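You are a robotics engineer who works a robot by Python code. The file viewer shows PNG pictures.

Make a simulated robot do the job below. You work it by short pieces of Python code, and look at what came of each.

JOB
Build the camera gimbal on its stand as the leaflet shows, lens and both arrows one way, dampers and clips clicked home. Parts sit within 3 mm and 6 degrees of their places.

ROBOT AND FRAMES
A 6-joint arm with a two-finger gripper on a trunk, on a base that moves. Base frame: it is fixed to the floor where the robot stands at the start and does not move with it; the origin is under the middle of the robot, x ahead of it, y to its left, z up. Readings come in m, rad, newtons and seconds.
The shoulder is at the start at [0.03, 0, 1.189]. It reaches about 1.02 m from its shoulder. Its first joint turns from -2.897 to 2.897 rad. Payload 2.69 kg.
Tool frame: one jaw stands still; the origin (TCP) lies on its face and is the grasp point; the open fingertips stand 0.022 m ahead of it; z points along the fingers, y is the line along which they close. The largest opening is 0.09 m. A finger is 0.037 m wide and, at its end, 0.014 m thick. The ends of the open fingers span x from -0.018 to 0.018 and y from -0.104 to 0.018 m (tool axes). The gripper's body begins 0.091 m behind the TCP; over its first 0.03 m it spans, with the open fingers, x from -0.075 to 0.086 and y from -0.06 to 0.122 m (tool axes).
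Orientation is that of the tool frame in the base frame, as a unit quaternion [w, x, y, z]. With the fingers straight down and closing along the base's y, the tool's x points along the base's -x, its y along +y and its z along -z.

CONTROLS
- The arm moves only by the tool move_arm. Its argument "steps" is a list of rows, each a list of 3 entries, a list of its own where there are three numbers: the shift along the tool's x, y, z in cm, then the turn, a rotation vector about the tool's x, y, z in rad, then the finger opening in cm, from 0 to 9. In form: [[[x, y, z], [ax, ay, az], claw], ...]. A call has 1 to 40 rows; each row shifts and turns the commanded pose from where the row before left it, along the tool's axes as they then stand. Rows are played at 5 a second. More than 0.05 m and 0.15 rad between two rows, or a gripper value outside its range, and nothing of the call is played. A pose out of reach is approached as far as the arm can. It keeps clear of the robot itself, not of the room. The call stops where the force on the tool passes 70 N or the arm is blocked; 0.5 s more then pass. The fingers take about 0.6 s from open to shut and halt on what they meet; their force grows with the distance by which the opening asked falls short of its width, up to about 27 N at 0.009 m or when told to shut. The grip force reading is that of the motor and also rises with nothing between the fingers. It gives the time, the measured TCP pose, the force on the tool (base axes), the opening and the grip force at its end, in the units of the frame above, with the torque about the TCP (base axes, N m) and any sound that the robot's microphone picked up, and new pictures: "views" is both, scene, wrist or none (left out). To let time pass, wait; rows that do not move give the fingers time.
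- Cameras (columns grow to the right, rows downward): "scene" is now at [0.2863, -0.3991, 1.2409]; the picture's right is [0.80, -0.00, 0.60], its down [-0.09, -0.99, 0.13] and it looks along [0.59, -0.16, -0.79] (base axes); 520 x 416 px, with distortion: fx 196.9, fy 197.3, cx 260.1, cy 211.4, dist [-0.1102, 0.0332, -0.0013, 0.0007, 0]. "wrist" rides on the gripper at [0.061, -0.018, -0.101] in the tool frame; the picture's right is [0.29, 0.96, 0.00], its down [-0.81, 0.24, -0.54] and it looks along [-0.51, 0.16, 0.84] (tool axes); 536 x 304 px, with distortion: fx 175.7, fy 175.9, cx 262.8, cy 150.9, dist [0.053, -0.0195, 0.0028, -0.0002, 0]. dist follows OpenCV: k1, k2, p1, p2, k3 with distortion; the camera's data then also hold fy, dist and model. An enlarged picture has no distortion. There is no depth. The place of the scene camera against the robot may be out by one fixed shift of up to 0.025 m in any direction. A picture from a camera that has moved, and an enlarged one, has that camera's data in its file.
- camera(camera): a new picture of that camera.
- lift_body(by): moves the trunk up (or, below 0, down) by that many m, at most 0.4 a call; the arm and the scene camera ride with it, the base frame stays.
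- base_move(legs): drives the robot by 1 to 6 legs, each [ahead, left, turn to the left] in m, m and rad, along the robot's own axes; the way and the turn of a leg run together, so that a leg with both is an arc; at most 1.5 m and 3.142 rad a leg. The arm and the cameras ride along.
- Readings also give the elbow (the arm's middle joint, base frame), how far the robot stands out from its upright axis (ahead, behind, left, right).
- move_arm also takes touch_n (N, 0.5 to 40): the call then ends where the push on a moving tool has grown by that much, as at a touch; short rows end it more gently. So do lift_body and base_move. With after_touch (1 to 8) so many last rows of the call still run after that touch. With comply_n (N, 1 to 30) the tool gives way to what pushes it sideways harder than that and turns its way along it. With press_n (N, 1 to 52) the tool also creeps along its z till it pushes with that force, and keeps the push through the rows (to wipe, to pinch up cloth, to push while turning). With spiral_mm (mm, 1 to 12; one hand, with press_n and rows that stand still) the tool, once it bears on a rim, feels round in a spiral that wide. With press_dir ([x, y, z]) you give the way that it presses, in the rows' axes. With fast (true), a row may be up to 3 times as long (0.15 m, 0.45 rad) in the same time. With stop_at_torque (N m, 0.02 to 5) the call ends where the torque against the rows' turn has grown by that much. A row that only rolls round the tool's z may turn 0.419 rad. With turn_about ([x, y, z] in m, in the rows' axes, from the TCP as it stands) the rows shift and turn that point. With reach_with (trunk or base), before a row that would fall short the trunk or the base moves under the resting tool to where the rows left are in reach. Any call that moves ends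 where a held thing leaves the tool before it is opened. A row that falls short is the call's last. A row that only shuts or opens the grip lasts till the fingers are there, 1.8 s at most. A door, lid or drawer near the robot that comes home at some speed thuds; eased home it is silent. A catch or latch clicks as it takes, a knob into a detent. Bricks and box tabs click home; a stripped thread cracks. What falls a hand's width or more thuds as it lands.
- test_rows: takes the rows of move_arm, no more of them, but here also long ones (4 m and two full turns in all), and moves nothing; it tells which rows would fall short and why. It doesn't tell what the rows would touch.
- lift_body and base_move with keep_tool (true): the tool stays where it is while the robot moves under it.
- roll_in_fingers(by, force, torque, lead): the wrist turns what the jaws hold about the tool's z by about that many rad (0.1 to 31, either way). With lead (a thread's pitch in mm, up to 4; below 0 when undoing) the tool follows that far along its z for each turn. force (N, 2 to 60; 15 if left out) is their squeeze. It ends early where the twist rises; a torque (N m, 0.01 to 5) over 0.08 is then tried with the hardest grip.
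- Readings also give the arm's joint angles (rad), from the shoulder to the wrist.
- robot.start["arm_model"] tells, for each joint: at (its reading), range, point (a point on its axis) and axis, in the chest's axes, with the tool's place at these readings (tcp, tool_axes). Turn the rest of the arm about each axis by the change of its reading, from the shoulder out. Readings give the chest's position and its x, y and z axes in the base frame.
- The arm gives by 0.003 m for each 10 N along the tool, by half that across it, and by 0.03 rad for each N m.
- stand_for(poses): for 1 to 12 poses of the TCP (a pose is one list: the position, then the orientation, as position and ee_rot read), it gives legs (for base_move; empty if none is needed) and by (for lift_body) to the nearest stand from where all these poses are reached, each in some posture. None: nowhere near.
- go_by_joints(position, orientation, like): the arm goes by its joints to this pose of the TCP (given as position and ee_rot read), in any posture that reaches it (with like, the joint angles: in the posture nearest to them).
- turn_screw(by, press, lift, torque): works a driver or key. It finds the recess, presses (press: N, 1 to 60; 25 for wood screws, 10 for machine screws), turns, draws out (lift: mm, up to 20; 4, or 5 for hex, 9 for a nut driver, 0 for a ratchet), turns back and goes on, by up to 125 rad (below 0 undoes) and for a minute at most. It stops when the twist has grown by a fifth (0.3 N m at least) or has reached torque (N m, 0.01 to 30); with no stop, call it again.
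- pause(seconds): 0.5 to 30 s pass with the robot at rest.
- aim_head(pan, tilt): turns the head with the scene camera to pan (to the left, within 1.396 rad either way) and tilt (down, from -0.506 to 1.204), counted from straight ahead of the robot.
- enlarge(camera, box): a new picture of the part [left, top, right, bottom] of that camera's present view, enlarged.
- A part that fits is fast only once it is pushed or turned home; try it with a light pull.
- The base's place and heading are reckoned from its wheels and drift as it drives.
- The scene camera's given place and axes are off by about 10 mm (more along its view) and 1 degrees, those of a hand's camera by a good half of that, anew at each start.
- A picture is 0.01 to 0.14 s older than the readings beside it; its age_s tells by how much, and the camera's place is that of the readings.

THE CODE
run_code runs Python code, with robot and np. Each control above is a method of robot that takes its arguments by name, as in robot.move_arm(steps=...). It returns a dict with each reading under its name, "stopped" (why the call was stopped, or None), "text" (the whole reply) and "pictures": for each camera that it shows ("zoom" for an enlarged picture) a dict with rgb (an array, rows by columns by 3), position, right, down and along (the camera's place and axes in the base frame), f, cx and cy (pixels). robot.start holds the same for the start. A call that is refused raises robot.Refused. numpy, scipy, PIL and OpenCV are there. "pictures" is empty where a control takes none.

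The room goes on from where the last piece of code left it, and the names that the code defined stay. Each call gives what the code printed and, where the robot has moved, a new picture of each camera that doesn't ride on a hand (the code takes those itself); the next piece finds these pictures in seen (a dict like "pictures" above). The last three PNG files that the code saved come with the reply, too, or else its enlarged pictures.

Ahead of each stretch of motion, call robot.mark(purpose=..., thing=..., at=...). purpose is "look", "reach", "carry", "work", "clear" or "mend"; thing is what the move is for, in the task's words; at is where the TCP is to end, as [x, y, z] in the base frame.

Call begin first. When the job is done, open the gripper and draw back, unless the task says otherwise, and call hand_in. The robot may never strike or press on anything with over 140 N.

Request:
begin()

```text
The code runs in /workdir/runs/start0.
time: 0.0
position: [0.2063, -0.4942, 1.1845]
ee_rot: [0.0, 0.0, 1.0, -0.001]
force: [-0.2, -0.7, -0.3]
torque: [-0.01, 0.01, -0.01]
gripper_width: 0.0901
grip_force: 0.0
joint angles: [1.227, 0.332, 0.0, 1.712, 0.0, 1.096, -1.227]
elbow: [0.0858, -0.1595, 1.5603]
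trunk travel left (down, up): [-0.257, 0.283]
robot x, y, heading: [0.0025, -0.0016, 0.002]
stands out: [0.293, 0.27, 0.27, 0.6]
chest position: [0.0018, -0.0021, 1.1876]
chest axes: [[1.0, 0.0, -0.0012], [0.0, 1.0, 0.0023], [0.0012, -0.0023, 1.0]]
head pan, tilt: [-0.639, 0.159]
at 0 s; pictures: scene
```

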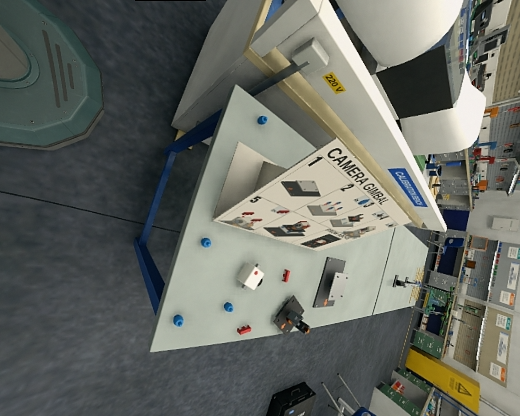

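```python
import json, os
print(os.getcwd(), os.listdir('.'))
s=robot.start
for k,v in s.items():
    if k=='pictures':
        for c,p in v.items():
            print(c,{kk:(vv if kk!='rgb' else vv.shape) for kk,vv in p.items()})
    else: print(k,v)
from PIL import Image
r=robot.enlarge(camera='scene',box=[210,130,410,250])
p=r['pictures']['zoom']
print({kk:(vv if kk!='rgb' else vv.shape) for kk,vv in p.items()})
Image.fromarray(p['rgb']).save('a.png')
r=robot.enlarge(camera='scene',box=[150,220,370,360])
p=r['pictures']['zoom']
Image.fromarray(p['rgb']).save('b.png')
r=robot.camera(camera='wrist')
p=r['pictures']['wrist']
print({kk:(vv if kk!='rgb' else vv.shape) for kk,vv in p.items()})
Image.fromarray(p['rgb']).save('c.png')
```

```text
/workdir/runs/start0 ['now.json', '.link', '.new', '.mark', '.shown', 'printed.txt', 'pics']
stopped None
text time: 0.0
position: [0.2063, -0.4942, 1.1845]
ee_rot: [0.0, 0.0, 1.0, -0.001]
force: [-0.2, -0.7, -0.3]
torque: [-0.01, 0.01, -0.01]
gripper_width: 0.0901
grip_force: 0.0
joint angles: [1.227, 0.332, 0.0, 1.712, 0.0, 1.096, -1.227]
elbow: [0.0858, -0.1595, 1.5603]
trunk travel left (down, up): [-0.257, 0.283]
robot x, y, heading: [0.0025, -0.0016, 0.002]
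stands out: [0.293, 0.27, 0.27, 0.6]
chest position: [0.0018, -0.0021, 1.1876]
chest axes: [[1.0, 0.0, -0.0012], [0.0, 1.0, 0.0023], [0.0012, -0.0023, 1.0]]
head pan, tilt: [-0.639, 0.159]
time 0.0
position [0.2063, -0.4942, 1.1845]
ee_rot [0.0, 0.0, 1.0, -0.001]
force [-0.2, -0.7, -0.3]
torque [-0.01, 0.01, -0.01]
gripper_width 0.0901
grip_force 0.0
joint angles [1.227, 0.332, 0.0, 1.712, 0.0, 1.096, -1.227]
elbow [0.0858, -0.1595, 1.5603]
trunk travel left (down, up) [-0.257, 0.283]
robot x, y, heading [0.0025, -0.0016, 0.002]
stands out [0.293, 0.27, 0.27, 0.6]
chest position [0.0018, -0.0021, 1.1876]
chest axes [[1.0, 0.0, -0.0012], [0.0, 1.0, 0.0023], [0.0012, -0.0023, 1.0]]
head pan, tilt [-0.639, 0.159]
scene {'position': array([ 0.2863, -0.3991,  1.2409]), 'right': array([ 8.031e-01, -5.000e-04,  5.958e-01]), 'down': array([-0.0939, -0.9876,  0.1257]), 'along': array([ 0.5883, -0.157 , -0.7932]), 'f': 196.9, 'cx': 260.1, 'cy': 211.4, 'fy': 197.3, 'dist': array([-0.1102,  0.0332, -0.0013,  0.0007,  0.    ]), 'model': 'radial', 'age_s': 0.03, 'rgb': (416, 520, 3)}
wrist {'position': array([ 0.1465, -0.5115,  1.2857]), 'right': array([-2.881e-01,  9.576e-01,  8.000e-04]), 'down': array([0.8088, 0.243 , 0.5355]), 'along': array([ 0.5126,  0.1549, -0.8446]), 'f': 175.7, 'cx': 262.8, 'cy': 150.9, 'fy': 175.9, 'dist': array([ 0.053 , -0.0195,  0.0028, -0.0002,  0.    ]), 'model': 'radial', 'age_s': 0.027, 'rgb': (304, 536, 3)}
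arm_model {'at': [1.22644, 0.33144, 0.0, 1.71182, -0.00035, 1.09676, -1.22627], 'range': [[-2.86234, 2.86234], [-1.46608, 2.05949], [0.0, 0.0], [0.03491, 2.56563], [-2.86234, 2.86234], [-2.00713, 2.00713], [-3.00197, 3.00197]], 'point': [[0.0288, 0.0023, -0.1724], [0.0286, 0.0027, 0.0007], [0.0418, -0.0343, 0.1159], [0.0853, -0.1559, 0.3718], [0.1274, -0.2733, 0.3528], [0.2041, -0.4869, 0.2375], [0.2042, -0.4872, 0.1675]], 'axis': [[0.0012, -0.0023, -1.0], [0.9413, 0.3376, 0.0004], [0.0, 0.0, 0.0], [0.9413, 0.3376, 0.0004], [0.3011, -0.8391, -0.4529], [0.9412, 0.3377, 0.0], [0.0014, -0.0037, -1.0]], 'slides': [False, False, False, False, False, False, False], 'tcp': [0.2044, -0.4878, -0.0005], 'tool_axes': [[-1.0, 0.0001, -0.0014], [0.0001, 1.0, -0.0037], [0.0014, -0.0037, -1.0]]}
{'position': array([ 0.2863, -0.3991,  1.2409]), 'right': array([ 8.031e-01, -5.000e-04,  5.958e-01]), 'down': array([-0.0939, -0.9876,  0.1257]), 'along': array([ 0.5883, -0.157 , -0.7932]), 'f': 482.8, 'cx': 125.9, 'cy': 264.6, 'age_s': 0.03, 'rgb': (417, 520, 3)}
{'position': array([ 0.1465, -0.5115,  1.2857]), 'right': array([-2.881e-01,  9.576e-01,  8.000e-04]), 'down': array([0.8088, 0.243 , 0.5355]), 'along': array([ 0.5126,  0.1549, -0.8446]), 'f': 175.7, 'cx': 262.8, 'cy': 150.9, 'fy': 175.9, 'dist': array([ 0.053 , -0.0195,  0.0028, -0.0002,  0.    ]), 'model': 'radial', 'age_s': 0.027, 'rgb': (304, 536, 3)}
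at 0 s; pictures: a.png, b.png, c.png
```

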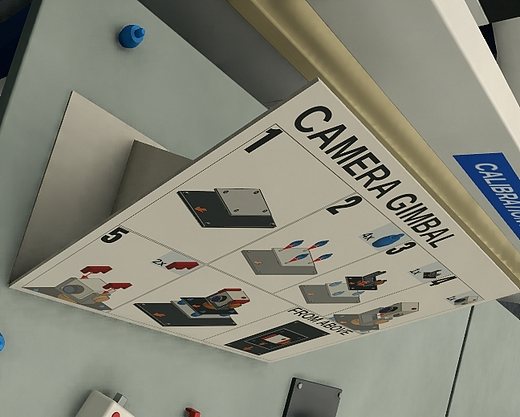

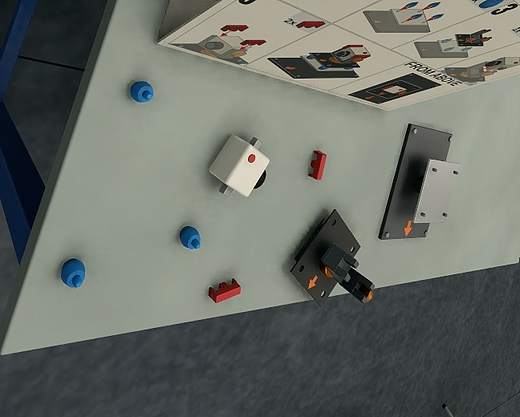

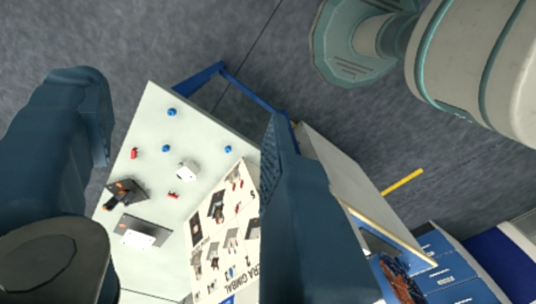

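```python
import cv2
from scipy.spatial.transform import Rotation as Rot
def camR(p): return np.array([p['right'],p['down'],p['along']]).T
def proj(p,P):
    P=np.atleast_2d(P); c=(P-p['position'])@camR(p)
    x=c[:,0]/c[:,2]; y=c[:,1]/c[:,2]
    if 'dist' in p and p['dist'] is not None:
        k1,k2,p1,p2,k3=p['dist']; r2=x*x+y*y; k=1+k1*r2+k2*r2*r2+k3*r2**3
        x,y=x*k+2*p1*x*y+p2*(r2+2*x*x), y*k+p1*(r2+2*y*y)+2*p2*x*y
    return np.stack([p['f']*x+p['cx'],p.get('fy',p['f'])*y+p['cy']],1)
def ray(p,uv):
    uv=np.atleast_2d(np.array(uv,float))
    x=(uv[:,0]-p['cx'])/p['f']; y=(uv[:,1]-p['cy'])/p.get('fy',p['f'])
    if 'dist' in p and p['dist'] is not None:
        k1,k2,p1,p2,k3=p['dist']; x0,y0=x.copy(),y.copy()
        for i in range(30):
            r2=x*x+y*y; k=1+k1*r2+k2*r2*r2+k3*r2**3
            dx=2*p1*x*y+p2*(r2+2*x*x); dy=p1*(r2+2*y*y)+2*p2*x*y
            x=(x0-dx)/k; y=(y0-dy)/k
    d=np.stack([x,y,np.ones_like(x)],1)@camR(p).T
    return d/np.linalg.norm(d,axis=1,keepdims=True)
def onz(p,uv,z):
    d=ray(p,uv); t=(z-p['position'][2])/d[:,2]
    return p['position']+d*t[:,None]
def zoom(cam,box):
    return robot.enlarge(camera=cam,box=[int(b) for b in box])['pictures']['zoom']
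def save(a,n):
    Image.fromarray(a if isinstance(a,np.ndarray) else a['rgb']).save(n)
def tiles(cam,box,w=86,h=69,ov=10):
    W,H=(520,416) if cam=='scene' else (536,304)
    out=[]
    l,t,r,b=box
    nx=max(1,int(np.ceil((r-l-ov)/(w-ov)))); ny=max(1,int(np.ceil((b-t-ov)/(h-ov))))
    for y in np.linspace(t,max(t,b-h),ny):
        for x in np.linspace(l,max(l,r-w),nx):
            x0=min(max(0,x),W-w); y0=min(max(0,y),H-h)
            out.append(zoom(cam,[x0,y0,x0+w,y0+h]))
    return out
def sample(ts,P):
    sh=P.shape[:2]; Pf=P.reshape(-1,3)
    acc=np.zeros(sh+(3,)); ws=np.zeros(sh)
    for p in ts:
        uv=proj(p,Pf).reshape(sh+(2,)).astype(np.float32)
        H,W=p['rgb'].shape[:2]
        w=np.clip(np.minimum(np.minimum(uv[...,0],W-1-uv[...,0]),np.minimum(uv[...,1],H-1-uv[...,1])),0,None)
        w*= (((Pf-p['position'])@p['along'])>0).reshape(sh)
        if w.max()<=0: continue
        im=cv2.remap(p['rgb'],uv[...,0],uv[...,1],cv2.INTER_CUBIC)
        acc+=im*w[...,None]; ws+=w
    return (acc/np.maximum(ws,1e-6)[...,None]).clip(0,255).astype(np.uint8)
S0=robot.start['pictures']['scene']
T0=tiles('scene',[140,70,430,360])
print(len(T0),T0[0]['rgb'].shape,T0[0]['f'])
# leaflet corners in the zoom picture a
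za=zoom('scene',[210,130,410,250])
cs=[(318,78),(519,289),(262,361),(11,287)]
D=ray(za,cs)
print(D)
# parallelogram: a*D0 + c*D2 = b*D1 + d*D3
A=np.stack([D[0],-D[1],D[2]],1); sol=np.linalg.solve(A,D[3]); 
C=np.array([D[0]*sol[0],D[1]*sol[1],D[2]*sol[2],D[3]])
print(C,np.linalg.norm(C[1]-C[0]),np.linalg.norm(C[3]-C[0]),(C[1]-C[0])@(C[3]-C[0]))
Wd=1500;Hd=int(Wd*np.linalg.norm(C[3]-C[0])/np.linalg.norm(C[1]-C[0]))
u,v=np.meshgrid(np.linspace(-.02,1.02,Wd),np.linspace(-.02,1.02,Hd))
P=za['position']+C[0]+u[...,None]*(C[1]-C[0])+v[...,None]*(C[3]-C[0])
save(sample(T0,P),'leaf.png')
```

```text
20 (417, 520, 3) 1037.7
[[ 0.82568899  0.19633887 -0.52885607]
 [ 0.95891423 -0.16065442 -0.23382397]
 [ 0.75234585 -0.33492539 -0.56727481]
 [ 0.38176531 -0.19699919 -0.9030208 ]]
[[ 0.49539045  0.11779787 -0.31729894]
 [ 1.31603568 -0.22048578 -0.32090533]
 [ 1.20241054 -0.53528283 -0.90662719]
 [ 0.38176531 -0.19699919 -0.9030208 ]] 0.8876414969623945 0.6745946592853634 0.015357109216576076
at 0 s; pictures: leaf.png
```

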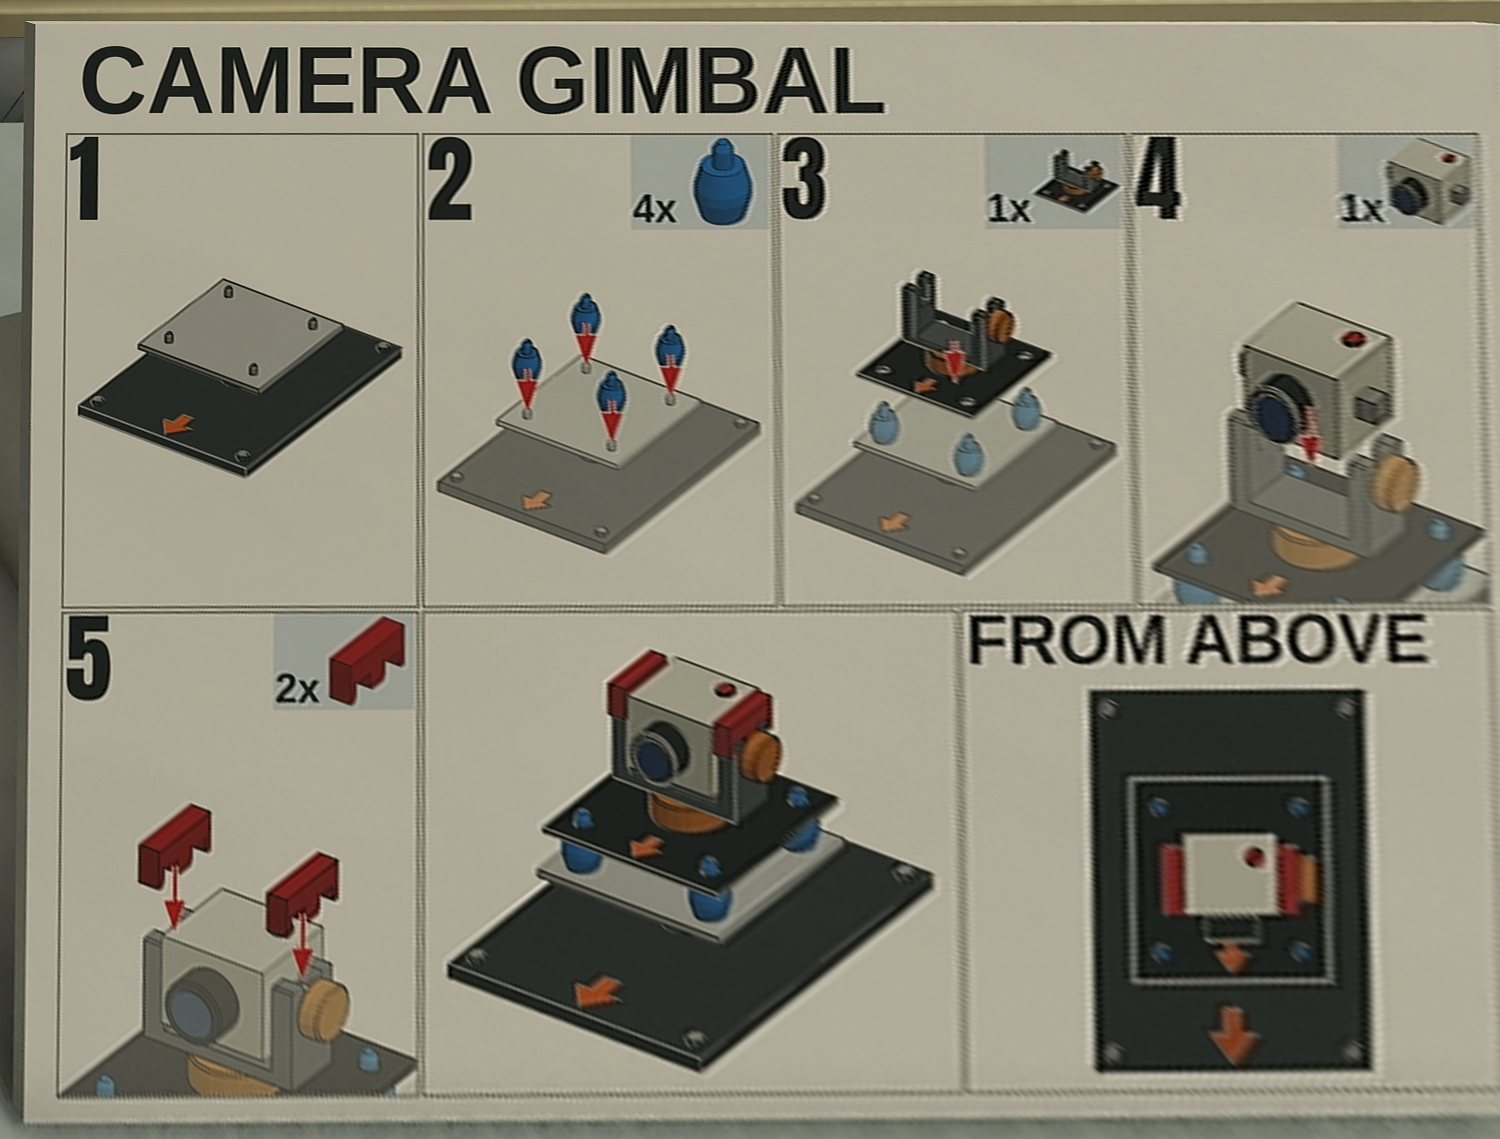

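```python
def mont(ims,cols=2):
    ims=[i if isinstance(i,np.ndarray) else i['rgb'] for i in ims]
    h=max(i.shape[0] for i in ims); w=max(i.shape[1] for i in ims)
    rows=(len(ims)+cols-1)//cols
    M=np.zeros((rows*h,cols*w,3),np.uint8)
    for k,i in enumerate(ims):
        M[(k//cols)*h:(k//cols)*h+i.shape[0],(k%cols)*w:(k%cols)*w+i.shape[1]]=i
    return M
def zc(cam,u,v,k=6):
    W,H=(520,416) if cam=='scene' else (536,304)
    w,h=round(W/k),round(H/k)
    x0=min(max(0,round(u-w/2)),W-w); y0=min(max(0,round(v-h/2)),H-h)
    return zoom(cam,[x0,y0,x0+w,y0+h])
zs=[zc('scene',332,282),zc('scene',292,316),zc('scene',266,276),zc('scene',236,318),zc('scene',262,119),zc('scene',192,280,4)]
save(mont(zs,3),'a.png')
W0=robot.camera(camera='wrist')['pictures']['wrist']
zw=[zc('wrist',143,232),zc('wrist',125,193),zc('wrist',182,180),zc('wrist',150,150),zc('wrist',200,130,4),zc('wrist',330,180,2)]
save(mont(zw,3),'b.png')
TW0=tiles('wrist',[85,75,275,304],89,50)
```

```text
at 0 s; pictures: a.png, b.png
```

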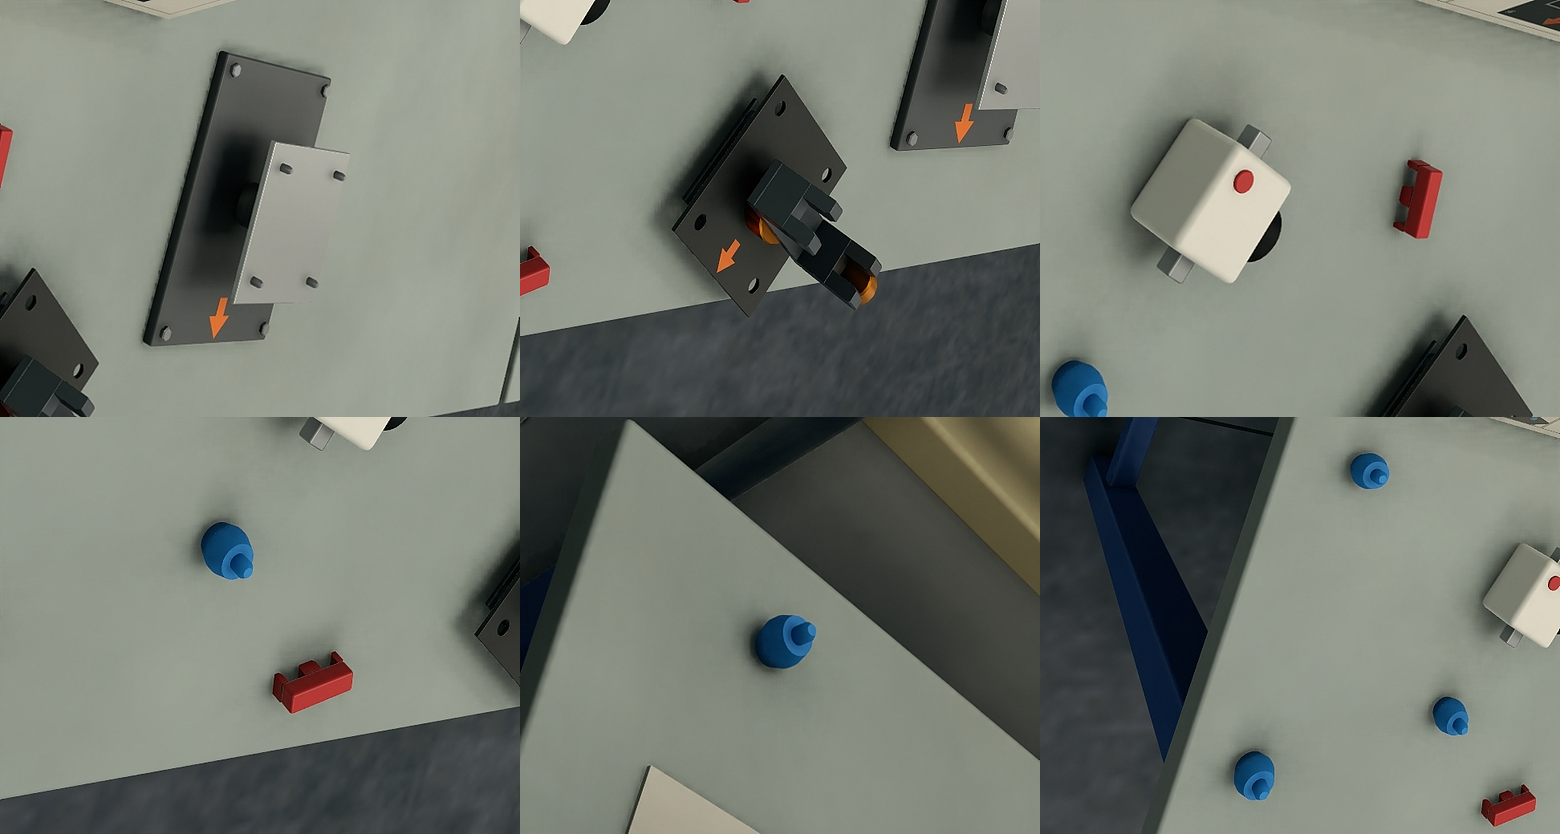

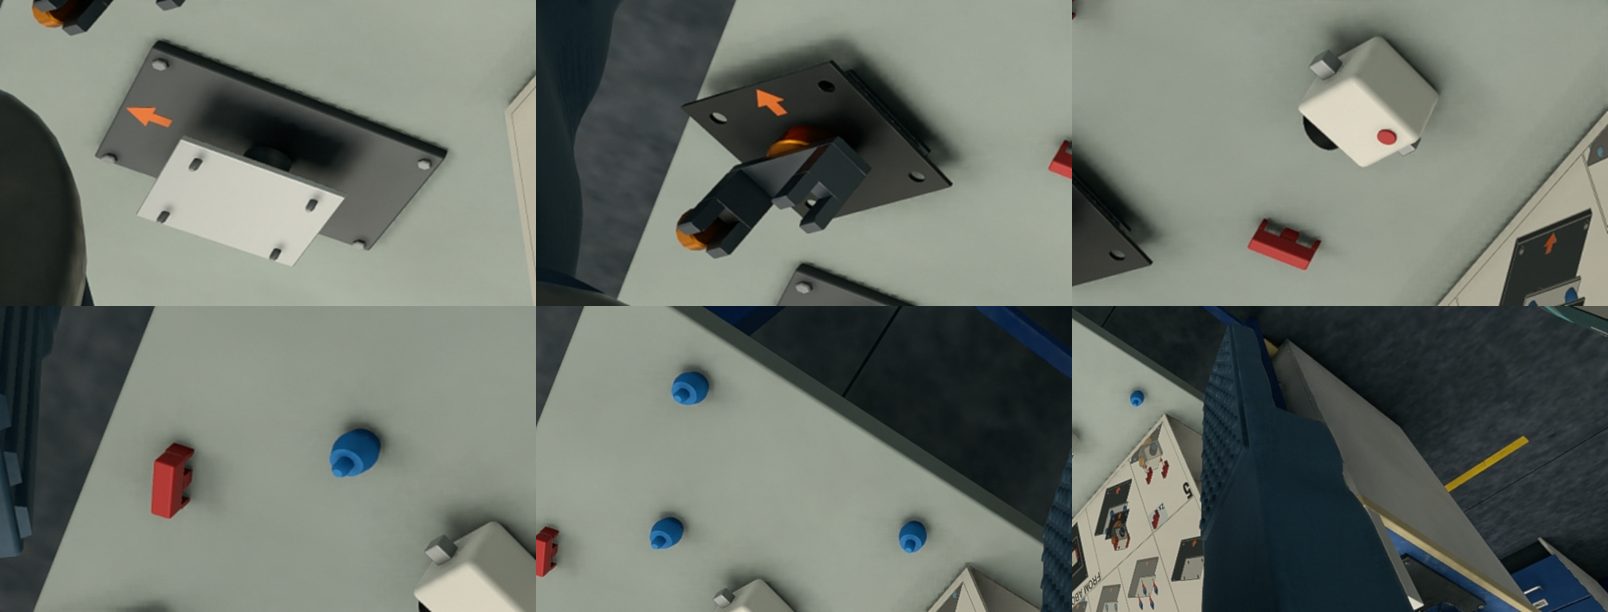

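```python
np.set_printoptions(precision=4,suppress=True,linewidth=150)
def tri(obs):
    A=np.zeros((3,3));b=np.zeros(3);L=[]
    for p,uv in obs:
        d=ray(p,uv)[0];M=np.eye(3)-np.outer(d,d);A+=M;b+=M@p['position'];L.append((M,p['position']))
    X=np.linalg.solve(A,b)
    return X,[round(1000*np.linalg.norm(M@(X-o)),1) for M,o in L]
prs={'bolt1':(0,(166,333),0,(159,64)),'bolt2':(0,(265,329),0,(110,158)),'bolt3':(0,(236,70),0,(425,164)),'bolt4':(0,(326,91),0,(360,244)),
'pin1':(0,(259,283),0,(193,167)),'pin2':(0,(315,284),0,(161,219)),'pin3':(0,(289,169),0,(311,207)),'pin4':(0,(342,177),0,(275,256)),
'h1':(1,(180,221),1,(290,86)),'h2':(1,(234,285),1,(182,117)),'h3':(1,(260,108),1,(381,176)),
'btn':(2,(204,181),2,(315,137)),'d2':(3,(245,155),3,(339,164)),'d1':(5,(223,374),4,(143,91)),'d3':(5,(342,59),4,(371,240))}
for k,(a,ua,b,ub) in prs.items():
    print(k,*tri([(zs[a],ua),(zw[b],ub)]))
print('corner',*tri([(S0,(151,351)),(W0,(148,81))]))
```

```text
bolt1 [ 0.7985 -0.8236  0.8732] [np.float64(2.3), np.float64(2.3)]
bolt2 [ 0.8958 -0.858   0.8797] [np.float64(2.7), np.float64(2.7)]
bolt3 [ 0.8578 -0.6705  0.872 ] [np.float64(2.3), np.float64(2.3)]
bolt4 [ 0.9563 -0.7089  0.877 ] [np.float64(2.4), np.float64(2.4)]
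pin1 [ 0.8385 -0.7878  0.908 ] [np.float64(2.3), np.float64(2.3)]
pin2 [ 0.8962 -0.8092  0.9111] [np.float64(2.7), np.float64(2.7)]
pin3 [ 0.864  -0.7231  0.9071] [np.float64(2.6), np.float64(2.6)]
pin4 [ 0.9192 -0.7443  0.9112] [np.float64(2.7), np.float64(2.7)]
h1 [ 0.6186 -0.7924  0.8771] [np.float64(1.7), np.float64(1.7)]
h2 [ 0.6555 -0.8466  0.8797] [np.float64(2.3), np.float64(2.3)]
h3 [ 0.6758 -0.752   0.8763] [np.float64(2.2), np.float64(2.2)]
btn [ 0.5352 -0.6143  0.8875] [np.float64(1.0), np.float64(1.0)]
d2 [ 0.4701 -0.6935  0.882 ] [np.float64(0.8), np.float64(0.8)]
d1 [ 0.357  -0.68    0.8801] [np.float64(0.8), np.float64(0.8)]
d3 [ 0.4355 -0.5312  0.8609] [np.float64(0.6), np.float64(0.6)]
corner [ 0.2996 -0.7341  0.8574] [np.float64(2.1), np.float64(2.1)]
at 0 s; pictures: none, as the robot has not moved
```

```python
def topmap(ts,x0,x1,y0,y1,z,res=0.001,grid=0.1):
    # picture: up = +x, left = +y
    xs=np.arange(x1,x0,-res); ys=np.arange(y1,y0,-res)
    Y,X=np.meshgrid(ys,xs); P=np.stack([X,Y,np.full_like(X,z)],-1)
    im=sample(ts,P).copy()
    if grid:
        for x in np.arange(np.ceil(x0/grid)*grid,x1,grid):
            r=int(round((x1-x)/res)); cv2.line(im,(0,r),(im.shape[1],r),(255,255,0),1); cv2.putText(im,'x%.2f'%x,(2,r-2),0,0.45,(255,0,255),1)
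        for y in np.arange(np.ceil(y0/grid)*grid,y1,grid):
            c=int(round((y1-y)/res)); cv2.line(im,(c,0),(c,im.shape[0]),(255,255,0),1); cv2.putText(im,'y%.2f'%y,(c+2,12),0,0.45,(255,0,255),1)
    return im
save(topmap(T0+[S0],0.1,1.4,-1.2,0.2,0.84,0.00125),'a.png')
save(topmap([S0],-0.6,2,-2,1,0.0,0.003,0.25),'b.png')
save(topmap([W0],-0.8,2,-2,1,0.0,0.003,0.25),'c.png')
```

```text
at 0 s; pictures: a.png, b.png, c.png
```

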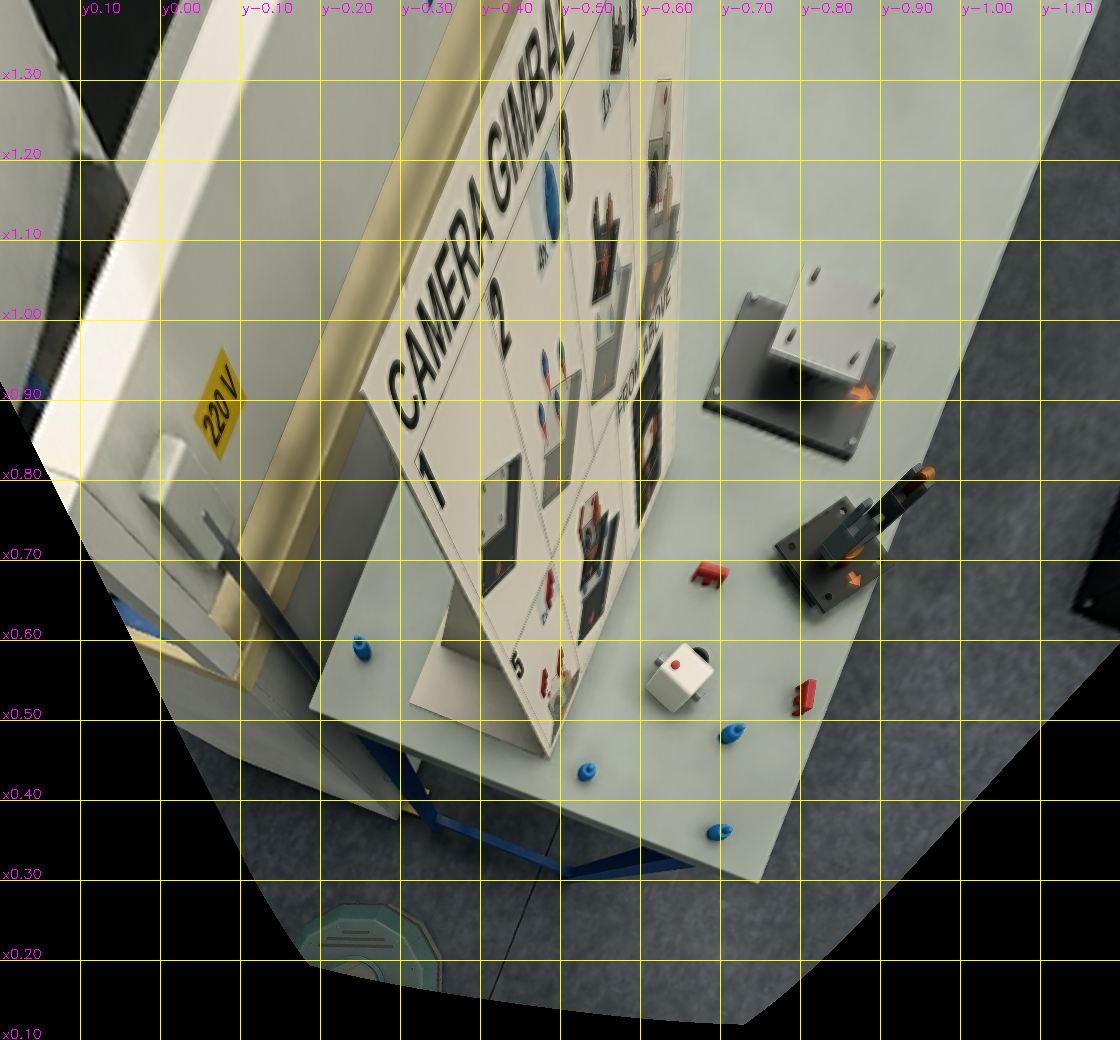

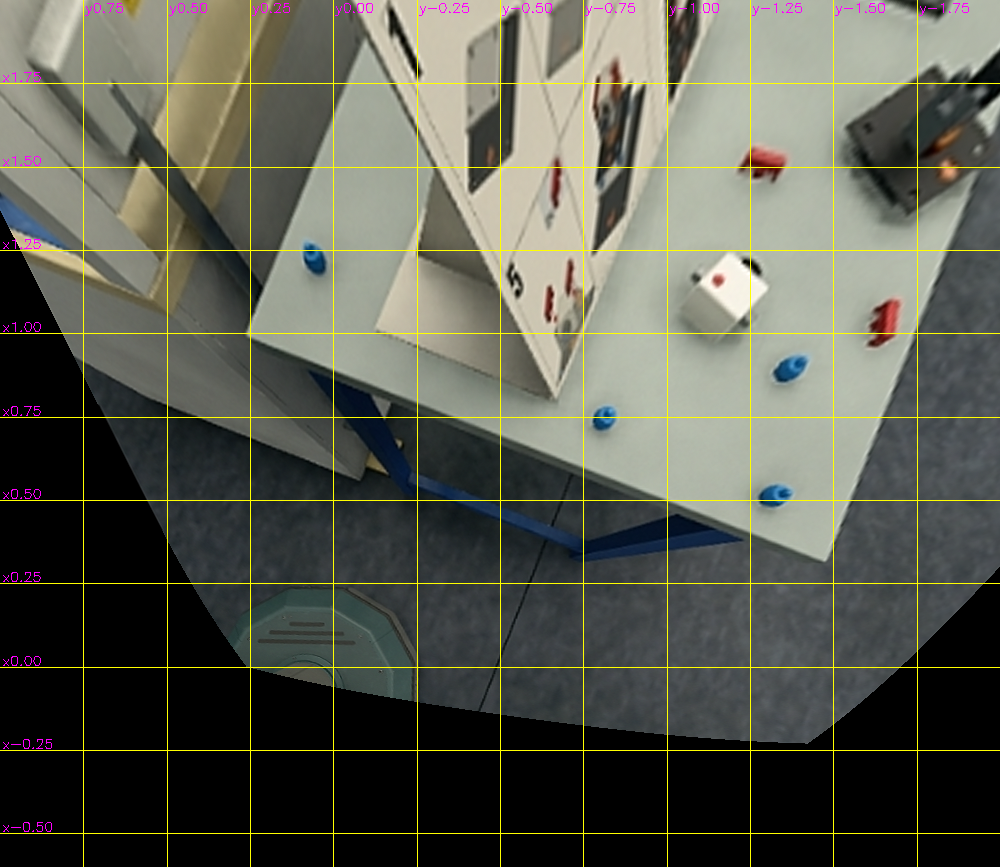

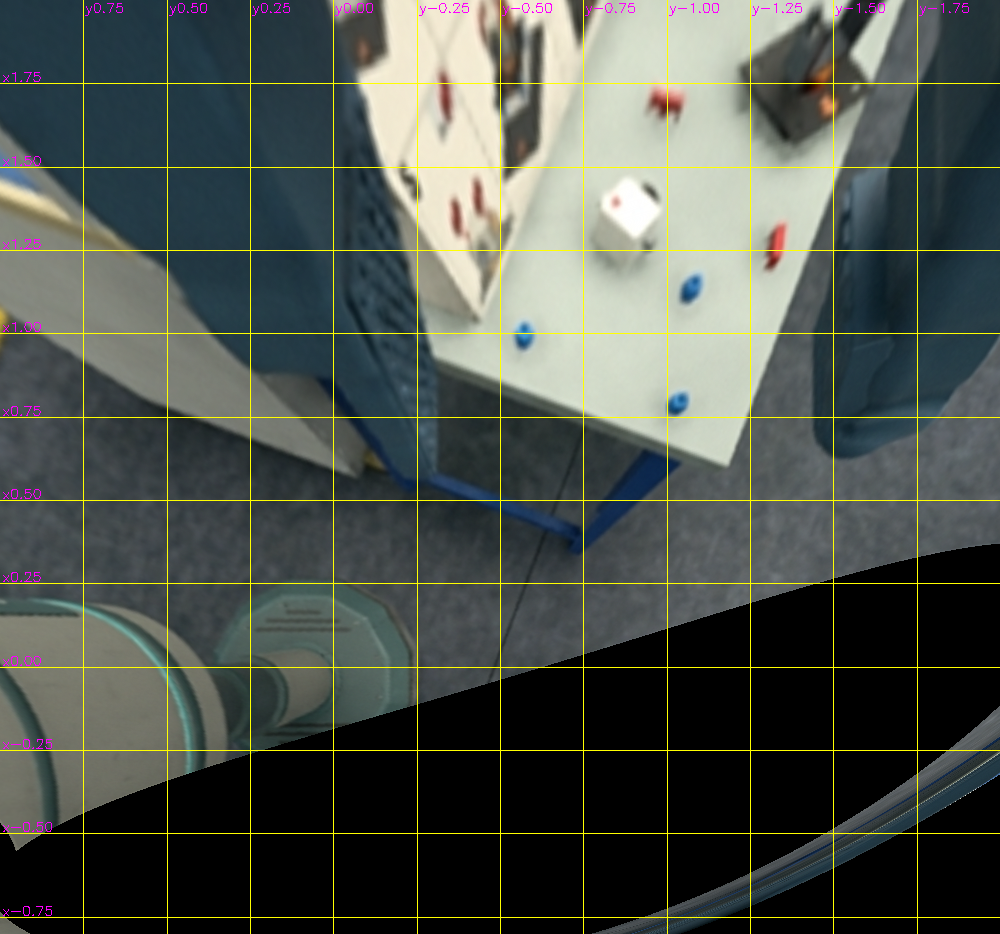

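```python
print('floor things',onz(S0,[(272,400),(303,382),(316,397),(322,383),(339,375),(335,408)],0.0))
print('floor seen edge',onz(S0,[(0,415),(100,415),(200,415),(260,415)],0.0))
a=zoom('wrist',[0,40,268,304]); b=zoom('wrist',[200,90,420,304]); c=zoom('wrist',[240,100,330,200]); d=zoom('wrist',[30,55,140,180])
print([x['rgb'].shape for x in (a,b,c,d)])
def gam(im,g=0.6):
    im=im if isinstance(im,np.ndarray) else im['rgb']
    return (255*(im/255.)**g).astype(np.uint8)
save(mont([gam(x) for x in (a,b,c,d)],2),'a.png')
e=zoom('scene',[160,0,420,200]); f=zoom('scene',[300,0,520,250]); g=zoom('scene',[250,300,520,416]); h=zoom('scene',[0,0,260,208])
save(mont([e,f,g,h],2),'b.png')
```

```text
floor things [[ 1.3667 -2.7662  0.    ]
 [ 1.8837 -2.9087  0.    ]
 [ 2.2024 -3.4396  0.    ]
 [ 2.3221 -3.2739  0.    ]
 [ 2.7977 -3.4856  0.    ]
 [ 2.7914 -4.1911  0.    ]]
floor seen edge [[-0.2292 -1.422   0.    ]
 [ 0.0379 -1.74    0.    ]
 [ 0.5928 -2.2687  0.    ]
 [ 1.2015 -2.8349  0.    ]]
[(306, 536, 3), (306, 536, 3), (306, 536, 3), (306, 536, 3)]
at 0 s; pictures: a.png, b.png
```

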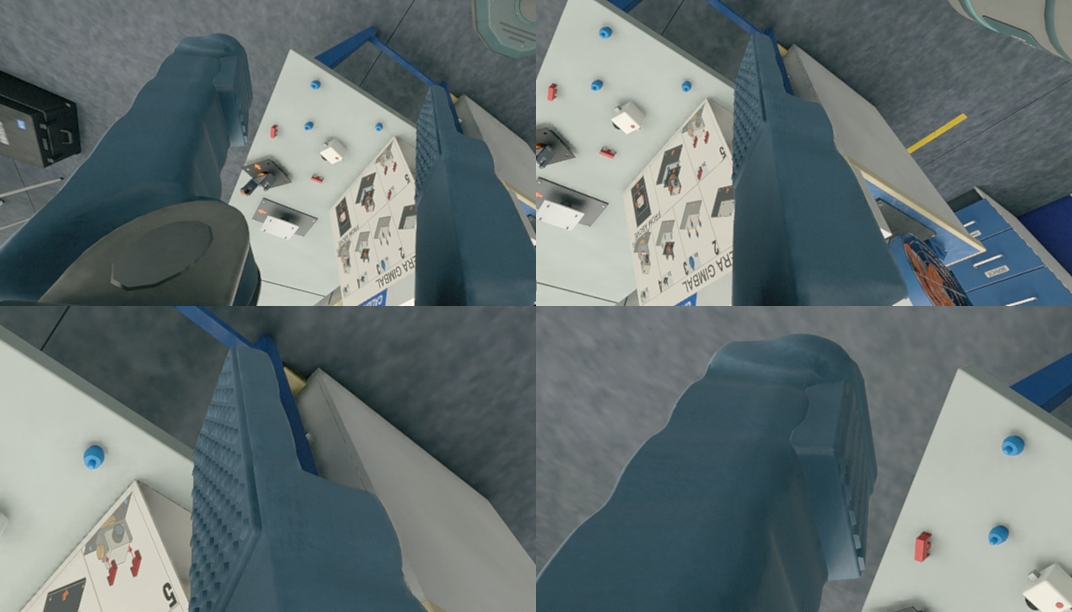

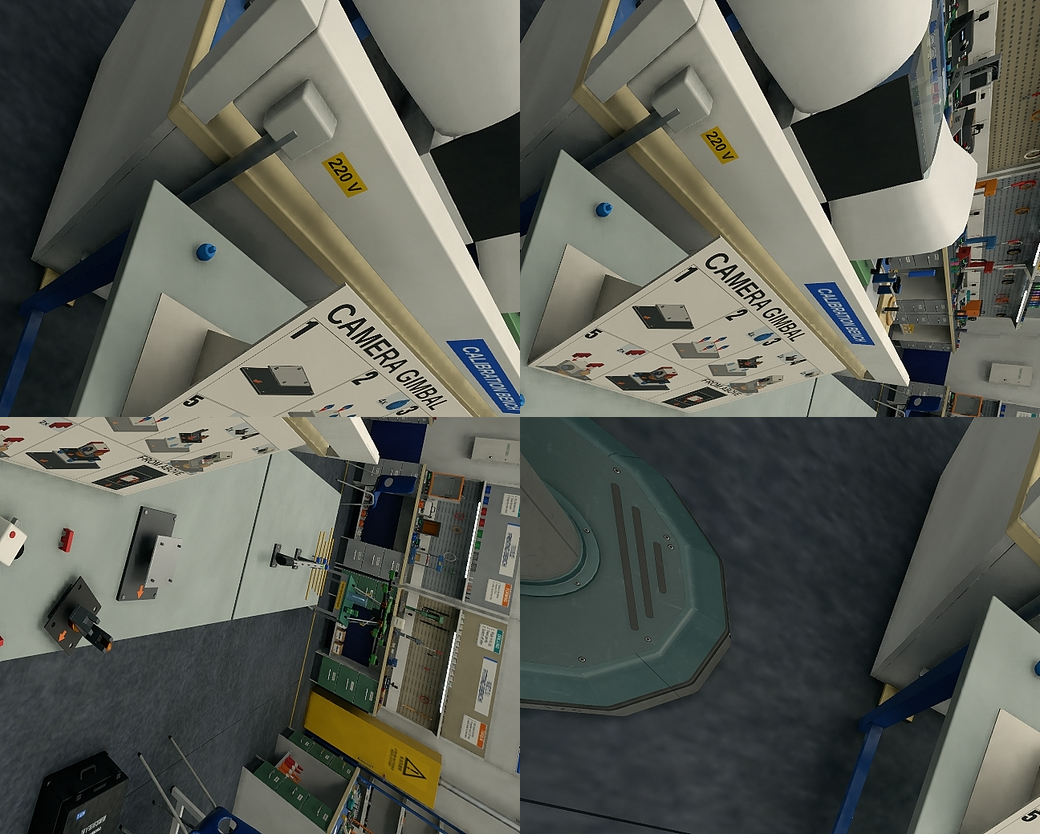

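```python
O=np.array([0.298,-0.747,0]); 
pts=onz(S0,[(151,351),(236,85),(400,309)],0.84); print(pts)
U=pts[2]-pts[0];U/=np.linalg.norm(U);V=np.array([-U[1],U[0],0]);print(U,V,(pts[1]-pts[0])@U,(pts[1]-pts[0])@V)
def uvz(P): P=np.atleast_2d(P)-O; return np.stack([P@U,P@V,P[:,2]],1)
X,er=tri([(e,(168,115)),(b,(302,163))]);print('bench top corner',X,er,uvz(X))
X,er=tri([(e,(33,260)),(c,(318,64))]);print('bench floor corner',X,er,uvz(X))
X,er=tri([(za,(11,287)),(c,(137,175))]);print('leaflet corner',X,er,uvz(X))
def onplane(p,uv,n,dd):
    d_=ray(p,uv); t=(dd-p['position']@n)/(d_@n); return p['position']+d_*t[:,None]
for vv in (0.62,0.64,0.66,0.68):
    print(vv,'panel top corner, socket corners, conduit top\n',uvz(onplane(e,[(318,27),(310,82),(336,122),(298,160),(262,122),(293,134)],V,vv+O@V)))
# finger geometry in the tool frame
def pose(r): 
    q=r['ee_rot']; return np.array(r['position'],float),Rot.from_quat([q[1],q[2],q[3],q[0]]).as_matrix()
def intool(p,r):
    P,R=pose(r); q=dict(p); q['position']=R.T@(p['position']-P)
    for k in('right','down','along'): q[k]=R.T@p[k]
    return q
ex=np.array([1.,0,0]);ey=np.array([0,1.,0]);ez=np.array([0,0,1.])
dt=intool(d,robot.start);ct=intool(c,robot.start);at=intool(a,robot.start)
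print(dt['position'])
print('moving pad',onplane(dt,[(309,79),(330,264),(270,78),(295,272),(215,40),(280,30)],ex,0.016))
print('fixed pad on y=0',onplane(ct,[(237,42),(257,224),(222,62),(192,150),(190,260)],ey,0.0))
print('hinge',onplane(at,[(160,255)],ex,0.022))
```

```text
[[ 0.2989 -0.7471  0.84  ]
 [ 0.5168 -0.1876  0.84  ]
 [ 1.9914 -1.4123  0.84  ]]
[ 0.9307 -0.3658 -0.    ] [0.3658 0.9307 0.    ] -0.0018870365544546212 0.6004122219163003
bench top corner [ 0.5042 -0.1608  0.8932] [np.float64(10.2), np.float64(10.2)] [[-0.0225  0.621   0.8932]]
bench floor corner [ 0.5421 -0.1061  0.1031] [np.float64(2.3), np.float64(2.3)] [[-0.0072  0.6858  0.1031]]
leaflet corner [ 0.4523 -0.4845  0.8469] [np.float64(0.7), np.float64(0.7)] [[0.0476 0.3007 0.8469]]
0.62 panel top corner, socket corners, conduit top
 [[-0.0026  0.62    1.0573]
 [ 0.024   0.62    1.0326]
 [ 0.0641  0.62    1.0321]
 [ 0.0778  0.62    0.9819]
 [ 0.0269  0.62    0.9781]
 [ 0.0524  0.62    0.9946]]
0.64 panel top corner, socket corners, conduit top
 [[0.0064 0.64   1.0451]
 [0.0348 0.64   1.0188]
 [0.0775 0.64   1.0182]
 [0.0922 0.64   0.9646]
 [0.0379 0.64   0.9606]
 [0.0651 0.64   0.9782]]
0.66 panel top corner, socket corners, conduit top
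 [[0.0154 0.66   1.0329]
 [0.0455 0.66   1.0049]
 [0.091  0.66   1.0043]
 [0.1065 0.66   0.9474]
 [0.0489 0.66   0.9432]
 [0.0778 0.66   0.9618]]
0.68 panel top corner, socket corners, conduit top
 [[0.0244 0.68   1.0207]
 [0.0563 0.68   0.9911]
 [0.1044 0.68   0.9904]
 [0.1209 0.68   0.9301]
 [0.0599 0.68   0.9257]
 [0.0905 0.68   0.9454]]
[ 0.0598 -0.0175 -0.1012]
moving pad [[ 0.016  -0.0888 -0.0067]
 [ 0.016  -0.052  -0.0572]
 [ 0.016  -0.0929 -0.0111]
 [ 0.016  -0.0542 -0.0596]
 [ 0.016  -0.1114 -0.0002]
 [ 0.016  -0.1108  0.016 ]]
fixed pad on y=0 [[ 0.0268  0.     -0.0031]
 [ 0.0243  0.     -0.0539]
 [ 0.0187  0.      0.0059]
 [-0.0039  0.      0.0056]
 [-0.0038  0.     -0.0311]]
hinge [[ 0.022  -0.0425 -0.0871]]
at 0 s; pictures: none, as the robot has not moved
```

```python
from scipy.spatial.transform import Slerp
from scipy.interpolate import CubicSpline
last=robot.start
Z=np.array([0,0,1.])
def Rdown(az):  # tool x azimuth in degrees
    a=np.radians(az); x=np.array([np.cos(a),np.sin(a),0]); z=-Z
    return np.stack([x,np.cross(z,x),z],1)
def tb(u,v,z): return O+U*u+V*v+Z*z
def rows_from(P0,R0,seq):
    rows=[];P,R=P0,R0
    for p,r,g in seq:
        rows.append([(100*R.T@(p-P)).round(4).tolist(),Rot.from_matrix(R.T@r).as_rotvec().round(6).tolist(),round(float(g),3)]); P,R=p,r
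    return rows
def smooth_poly(pts,rad):
    pts=[np.array(p,float) for p in pts]; out=[pts[0]]
    for i in range(1,len(pts)-1):
        a,b_,c_=pts[i-1],pts[i],pts[i+1]
        la,lc=np.linalg.norm(a-b_),np.linalg.norm(c_-b_)
        ra=min(rad,la*0.5);rc=min(rad,lc*0.5)
        s_=b_+(a-b_)/la*ra;e_=b_+(c_-b_)/lc*rc
        for t in np.linspace(0,1,12): out.append((1-t)**2*s_+2*t*(1-t)*b_+t*t*e_)
    out.append(pts[-1]); return np.array(out)
def plan(wps,R1,g1,g0=None,step=0.04,rad=0.06,rot=(0,1),gr=(0,0.8),astep=0.13,start=None,nmin=2):
    P0,R0=start if start is not None else pose(last)
    if g0 is None: g0=g1
    if R1 is None: R1=R0
    path=smooth_poly([P0]+list(wps),rad)
    s=np.r_[0,np.cumsum(np.linalg.norm(np.diff(path,axis=0),axis=1))]+np.arange(len(path))*1e-9; L=s[-1]
    rv=Rot.from_matrix(R0.T@R1).as_rotvec()
    n=nmin
    while True:
        k=np.arange(n)+0.5; vel=np.minimum(1,np.minimum(k,n-k)/2.5); f_=np.cumsum(vel)/vel.sum()
        seq=[]
        for t in f_:
            p=np.array([np.interp(t*L,s,path[:,i]) for i in range(3)])
            tr=np.clip((t-rot[0])/(rot[1]-rot[0]),0,1); tg=np.clip((t-gr[0])/(gr[1]-gr[0]),0,1)
            seq.append((p,R0@Rot.from_rotvec(rv*tr).as_matrix(),g0+(g1-g0)*tg))
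        rows=rows_from(P0,R0,seq)
        if max(np.linalg.norm(r[0]) for r in rows)<=step*100 and max(np.linalg.norm(r[1]) for r in rows)<=astep: return rows
        n+=1
def show(r):
    P,R=pose(r)
    print('t',r['time'],'pos',P,'az %.2f'%np.degrees(np.arctan2(R[1,0],R[0,0])),'z-axis',R[:,2],'F',r['force'],'T',r['torque'],'w',r['gripper_width'],'gf',r['grip_force'],'stopped',r['stopped'])
    for l in r['text'].split('\n'):
        if not l.startswith(('time','position','ee_rot','force:','torque:','gripper_width','grip_force','elbow','trunk','stands','chest','head','robot x')): print('   ',l)
def play(rows,**kw):
    global last
    last=robot.move_arm(steps=rows,**kw); show(last); return last
azU=np.degrees(np.arctan2(U[1],U[0])); print(azU)
rows=plan([tb(-0.10,0.50,1.16),tb(-0.02,0.55,1.12)],Rdown(azU-90),4.5,9,rad=0.15)
print(len(rows)); print(robot.test_rows(steps=rows)['text'])
```

```text
-21.456891506043913
13
every row is in reach
at 0 s; pictures: scene
```

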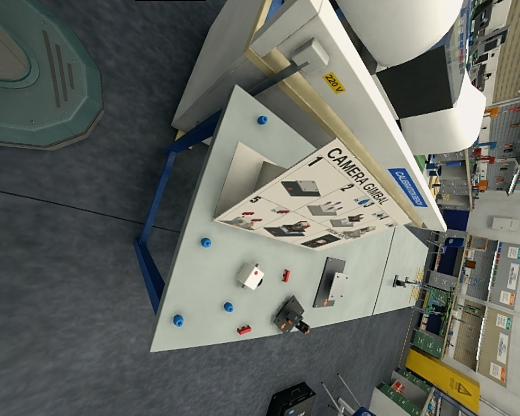

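```python
robot.mark(purpose='reach',thing='damper',at=[0.583,-0.253,0.865])
play(rows)
VIEWS={}
def snap(name):
    p=robot.camera(camera='wrist')['pictures']['wrist']; VIEWS[name]=dict(r=last,full=p,z=[]); return p
w=snap('a1'); save(cv2.resize(gam(w,0.8),None,fx=2,fy=2,interpolation=cv2.INTER_CUBIC),'a.png')
```

```text
t 3.8 pos [ 0.4804 -0.2266  1.1214] az -111.35 z-axis [ 0.  0. -1.] F [0.7, 0.3, -0.8] T [0.02, 0.02, 0.0] w 0.0447 gf 0.1 stopped None
    joint angles: [0.466, 0.354, 0.0, 1.862, 0.002, 0.923, -1.667]
    joints allow a turn about the tool's z of: [4.538, -1.222]
at 4 s; pictures: scene, a.png
```

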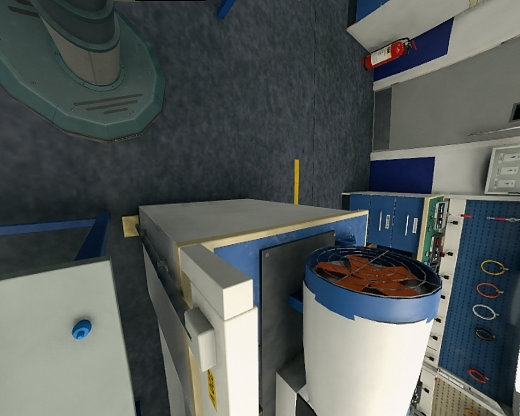

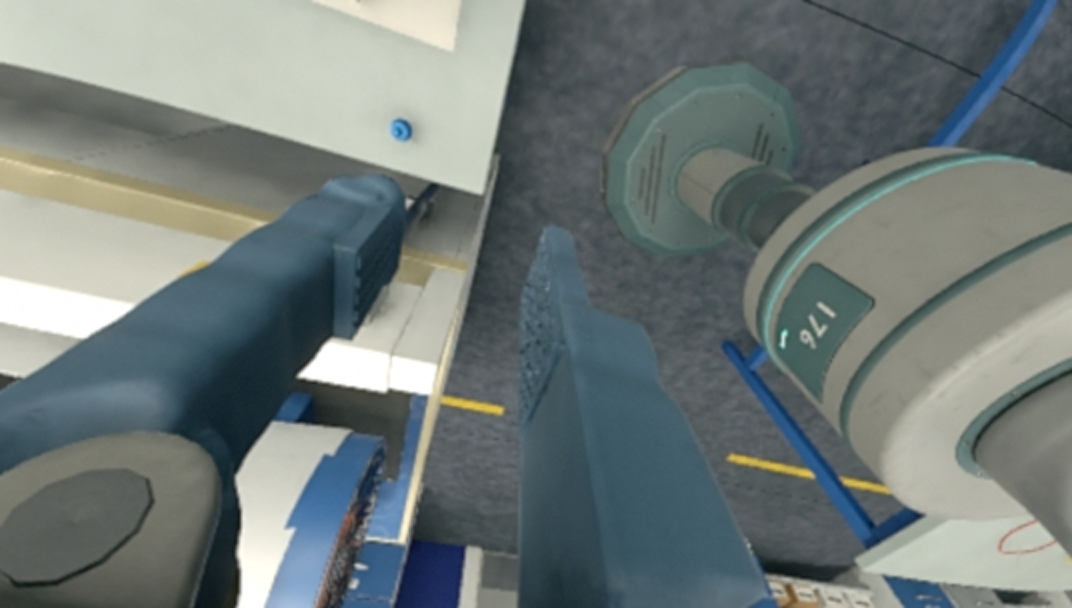

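```python
print(last['text'])
S1=seen['scene']; print({kk:(vv if kk!='rgb' else vv.shape) for kk,vv in S1.items()})
print(uvz(S1['position']))
W1=w
za1=zoom('scene',[130,220,330,400]); zb1=zoom('wrist',[130,50,270,210]); zc1=zc('scene',82,328); zd1=zc('wrist',205,65)
save(mont([za1,zb1,zc1,zd1]),'a.png')
```

```text
time: 3.8
position: [0.4804, -0.2266, 1.1214]
ee_rot: [0.0, -0.564, 0.826, 0.0]
force: [0.7, 0.3, -0.8]
torque: [0.02, 0.02, 0.0]
gripper_width: 0.0447
grip_force: 0.1
joint angles: [0.466, 0.354, 0.0, 1.862, 0.002, 0.923, -1.667]
elbow: [0.1893, -0.0819, 1.5559]
joints allow a turn about the tool's z of: [4.538, -1.222]
trunk travel left (down, up): [-0.257, 0.283]
robot x, y, heading: [0.0025, -0.0016, 0.002]
stands out: [0.545, 0.27, 0.27, 0.314]
chest position: [0.0027, 0.0001, 1.1884]
chest axes: [[1.0, 0.0, -0.0024], [0.0, 1.0, 0.001], [0.0024, -0.001, 1.0]]
head pan, tilt: [-0.639, 0.159]
{'position': array([ 0.4213, -0.1184,  1.1789]), 'right': array([0.2924, 0.7464, 0.5979]), 'down': array([ 0.8855, -0.4474,  0.1255]), 'along': array([ 0.3611,  0.4927, -0.7917]), 'f': 196.9, 'cx': 260.1, 'cy': 211.4, 'fy': 197.3, 'dist': array([-0.1102,  0.0332, -0.0013,  0.0007,  0.    ]), 'model': 'radial', 'age_s': 0.042, 'rgb': (416, 520, 3)}
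[[-0.1152  0.6301  1.1789]]
at 4 s; pictures: a.png
```

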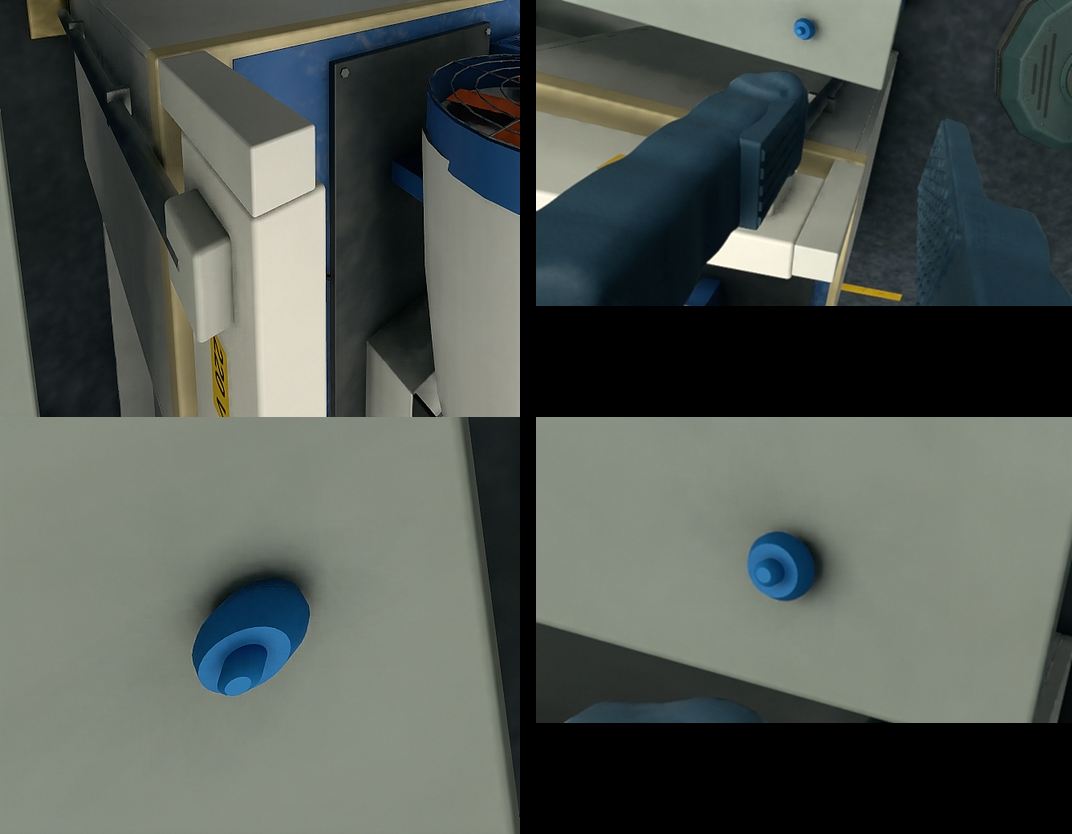

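```python
R_a1=last
robot.mark(purpose='look',thing='damper',at=list(last['position']))
r=robot.aim_head(pan=0.25,tilt=0.55); print(r['text']); last=r
S2=r['pictures']['scene']
st=intool(S2,r); print({k:st[k] for k in('position','right','down','along')})
save(cv2.resize(gam(S2,0.8),None,fx=2,fy=2,interpolation=cv2.INTER_CUBIC),'a.png')
```

```text
time: 5.3
position: [0.4806, -0.2269, 1.1212]
ee_rot: [0.0, -0.564, 0.826, 0.001]
force: [-0.3, 0.1, -0.4]
torque: [0.03, 0.01, -0.02]
gripper_width: 0.0447
grip_force: 0.1
joint angles: [0.466, 0.354, 0.0, 1.862, 0.002, 0.925, -1.667]
elbow: [0.1909, -0.0798, 1.5563]
trunk travel left (down, up): [-0.257, 0.283]
robot x, y, heading: [0.0025, -0.0016, 0.002]
stands out: [0.546, 0.27, 0.27, 0.314]
chest position: [0.0029, 0.0, 1.1884]
chest axes: [[1.0, 0.0, -0.0025], [0.0, 1.0, 0.0011], [0.0025, -0.0011, 1.0]]
head pan, tilt: [0.248, 0.55]
{'position': array([ 0.03  ,  0.0438, -0.0435]), 'right': array([-0.9695, -0.0004,  0.2453]), 'down': array([-0.1279, -0.8527, -0.5066]), 'along': array([ 0.2094, -0.5224,  0.8266])}
at 5 s; pictures: scene, a.png
```

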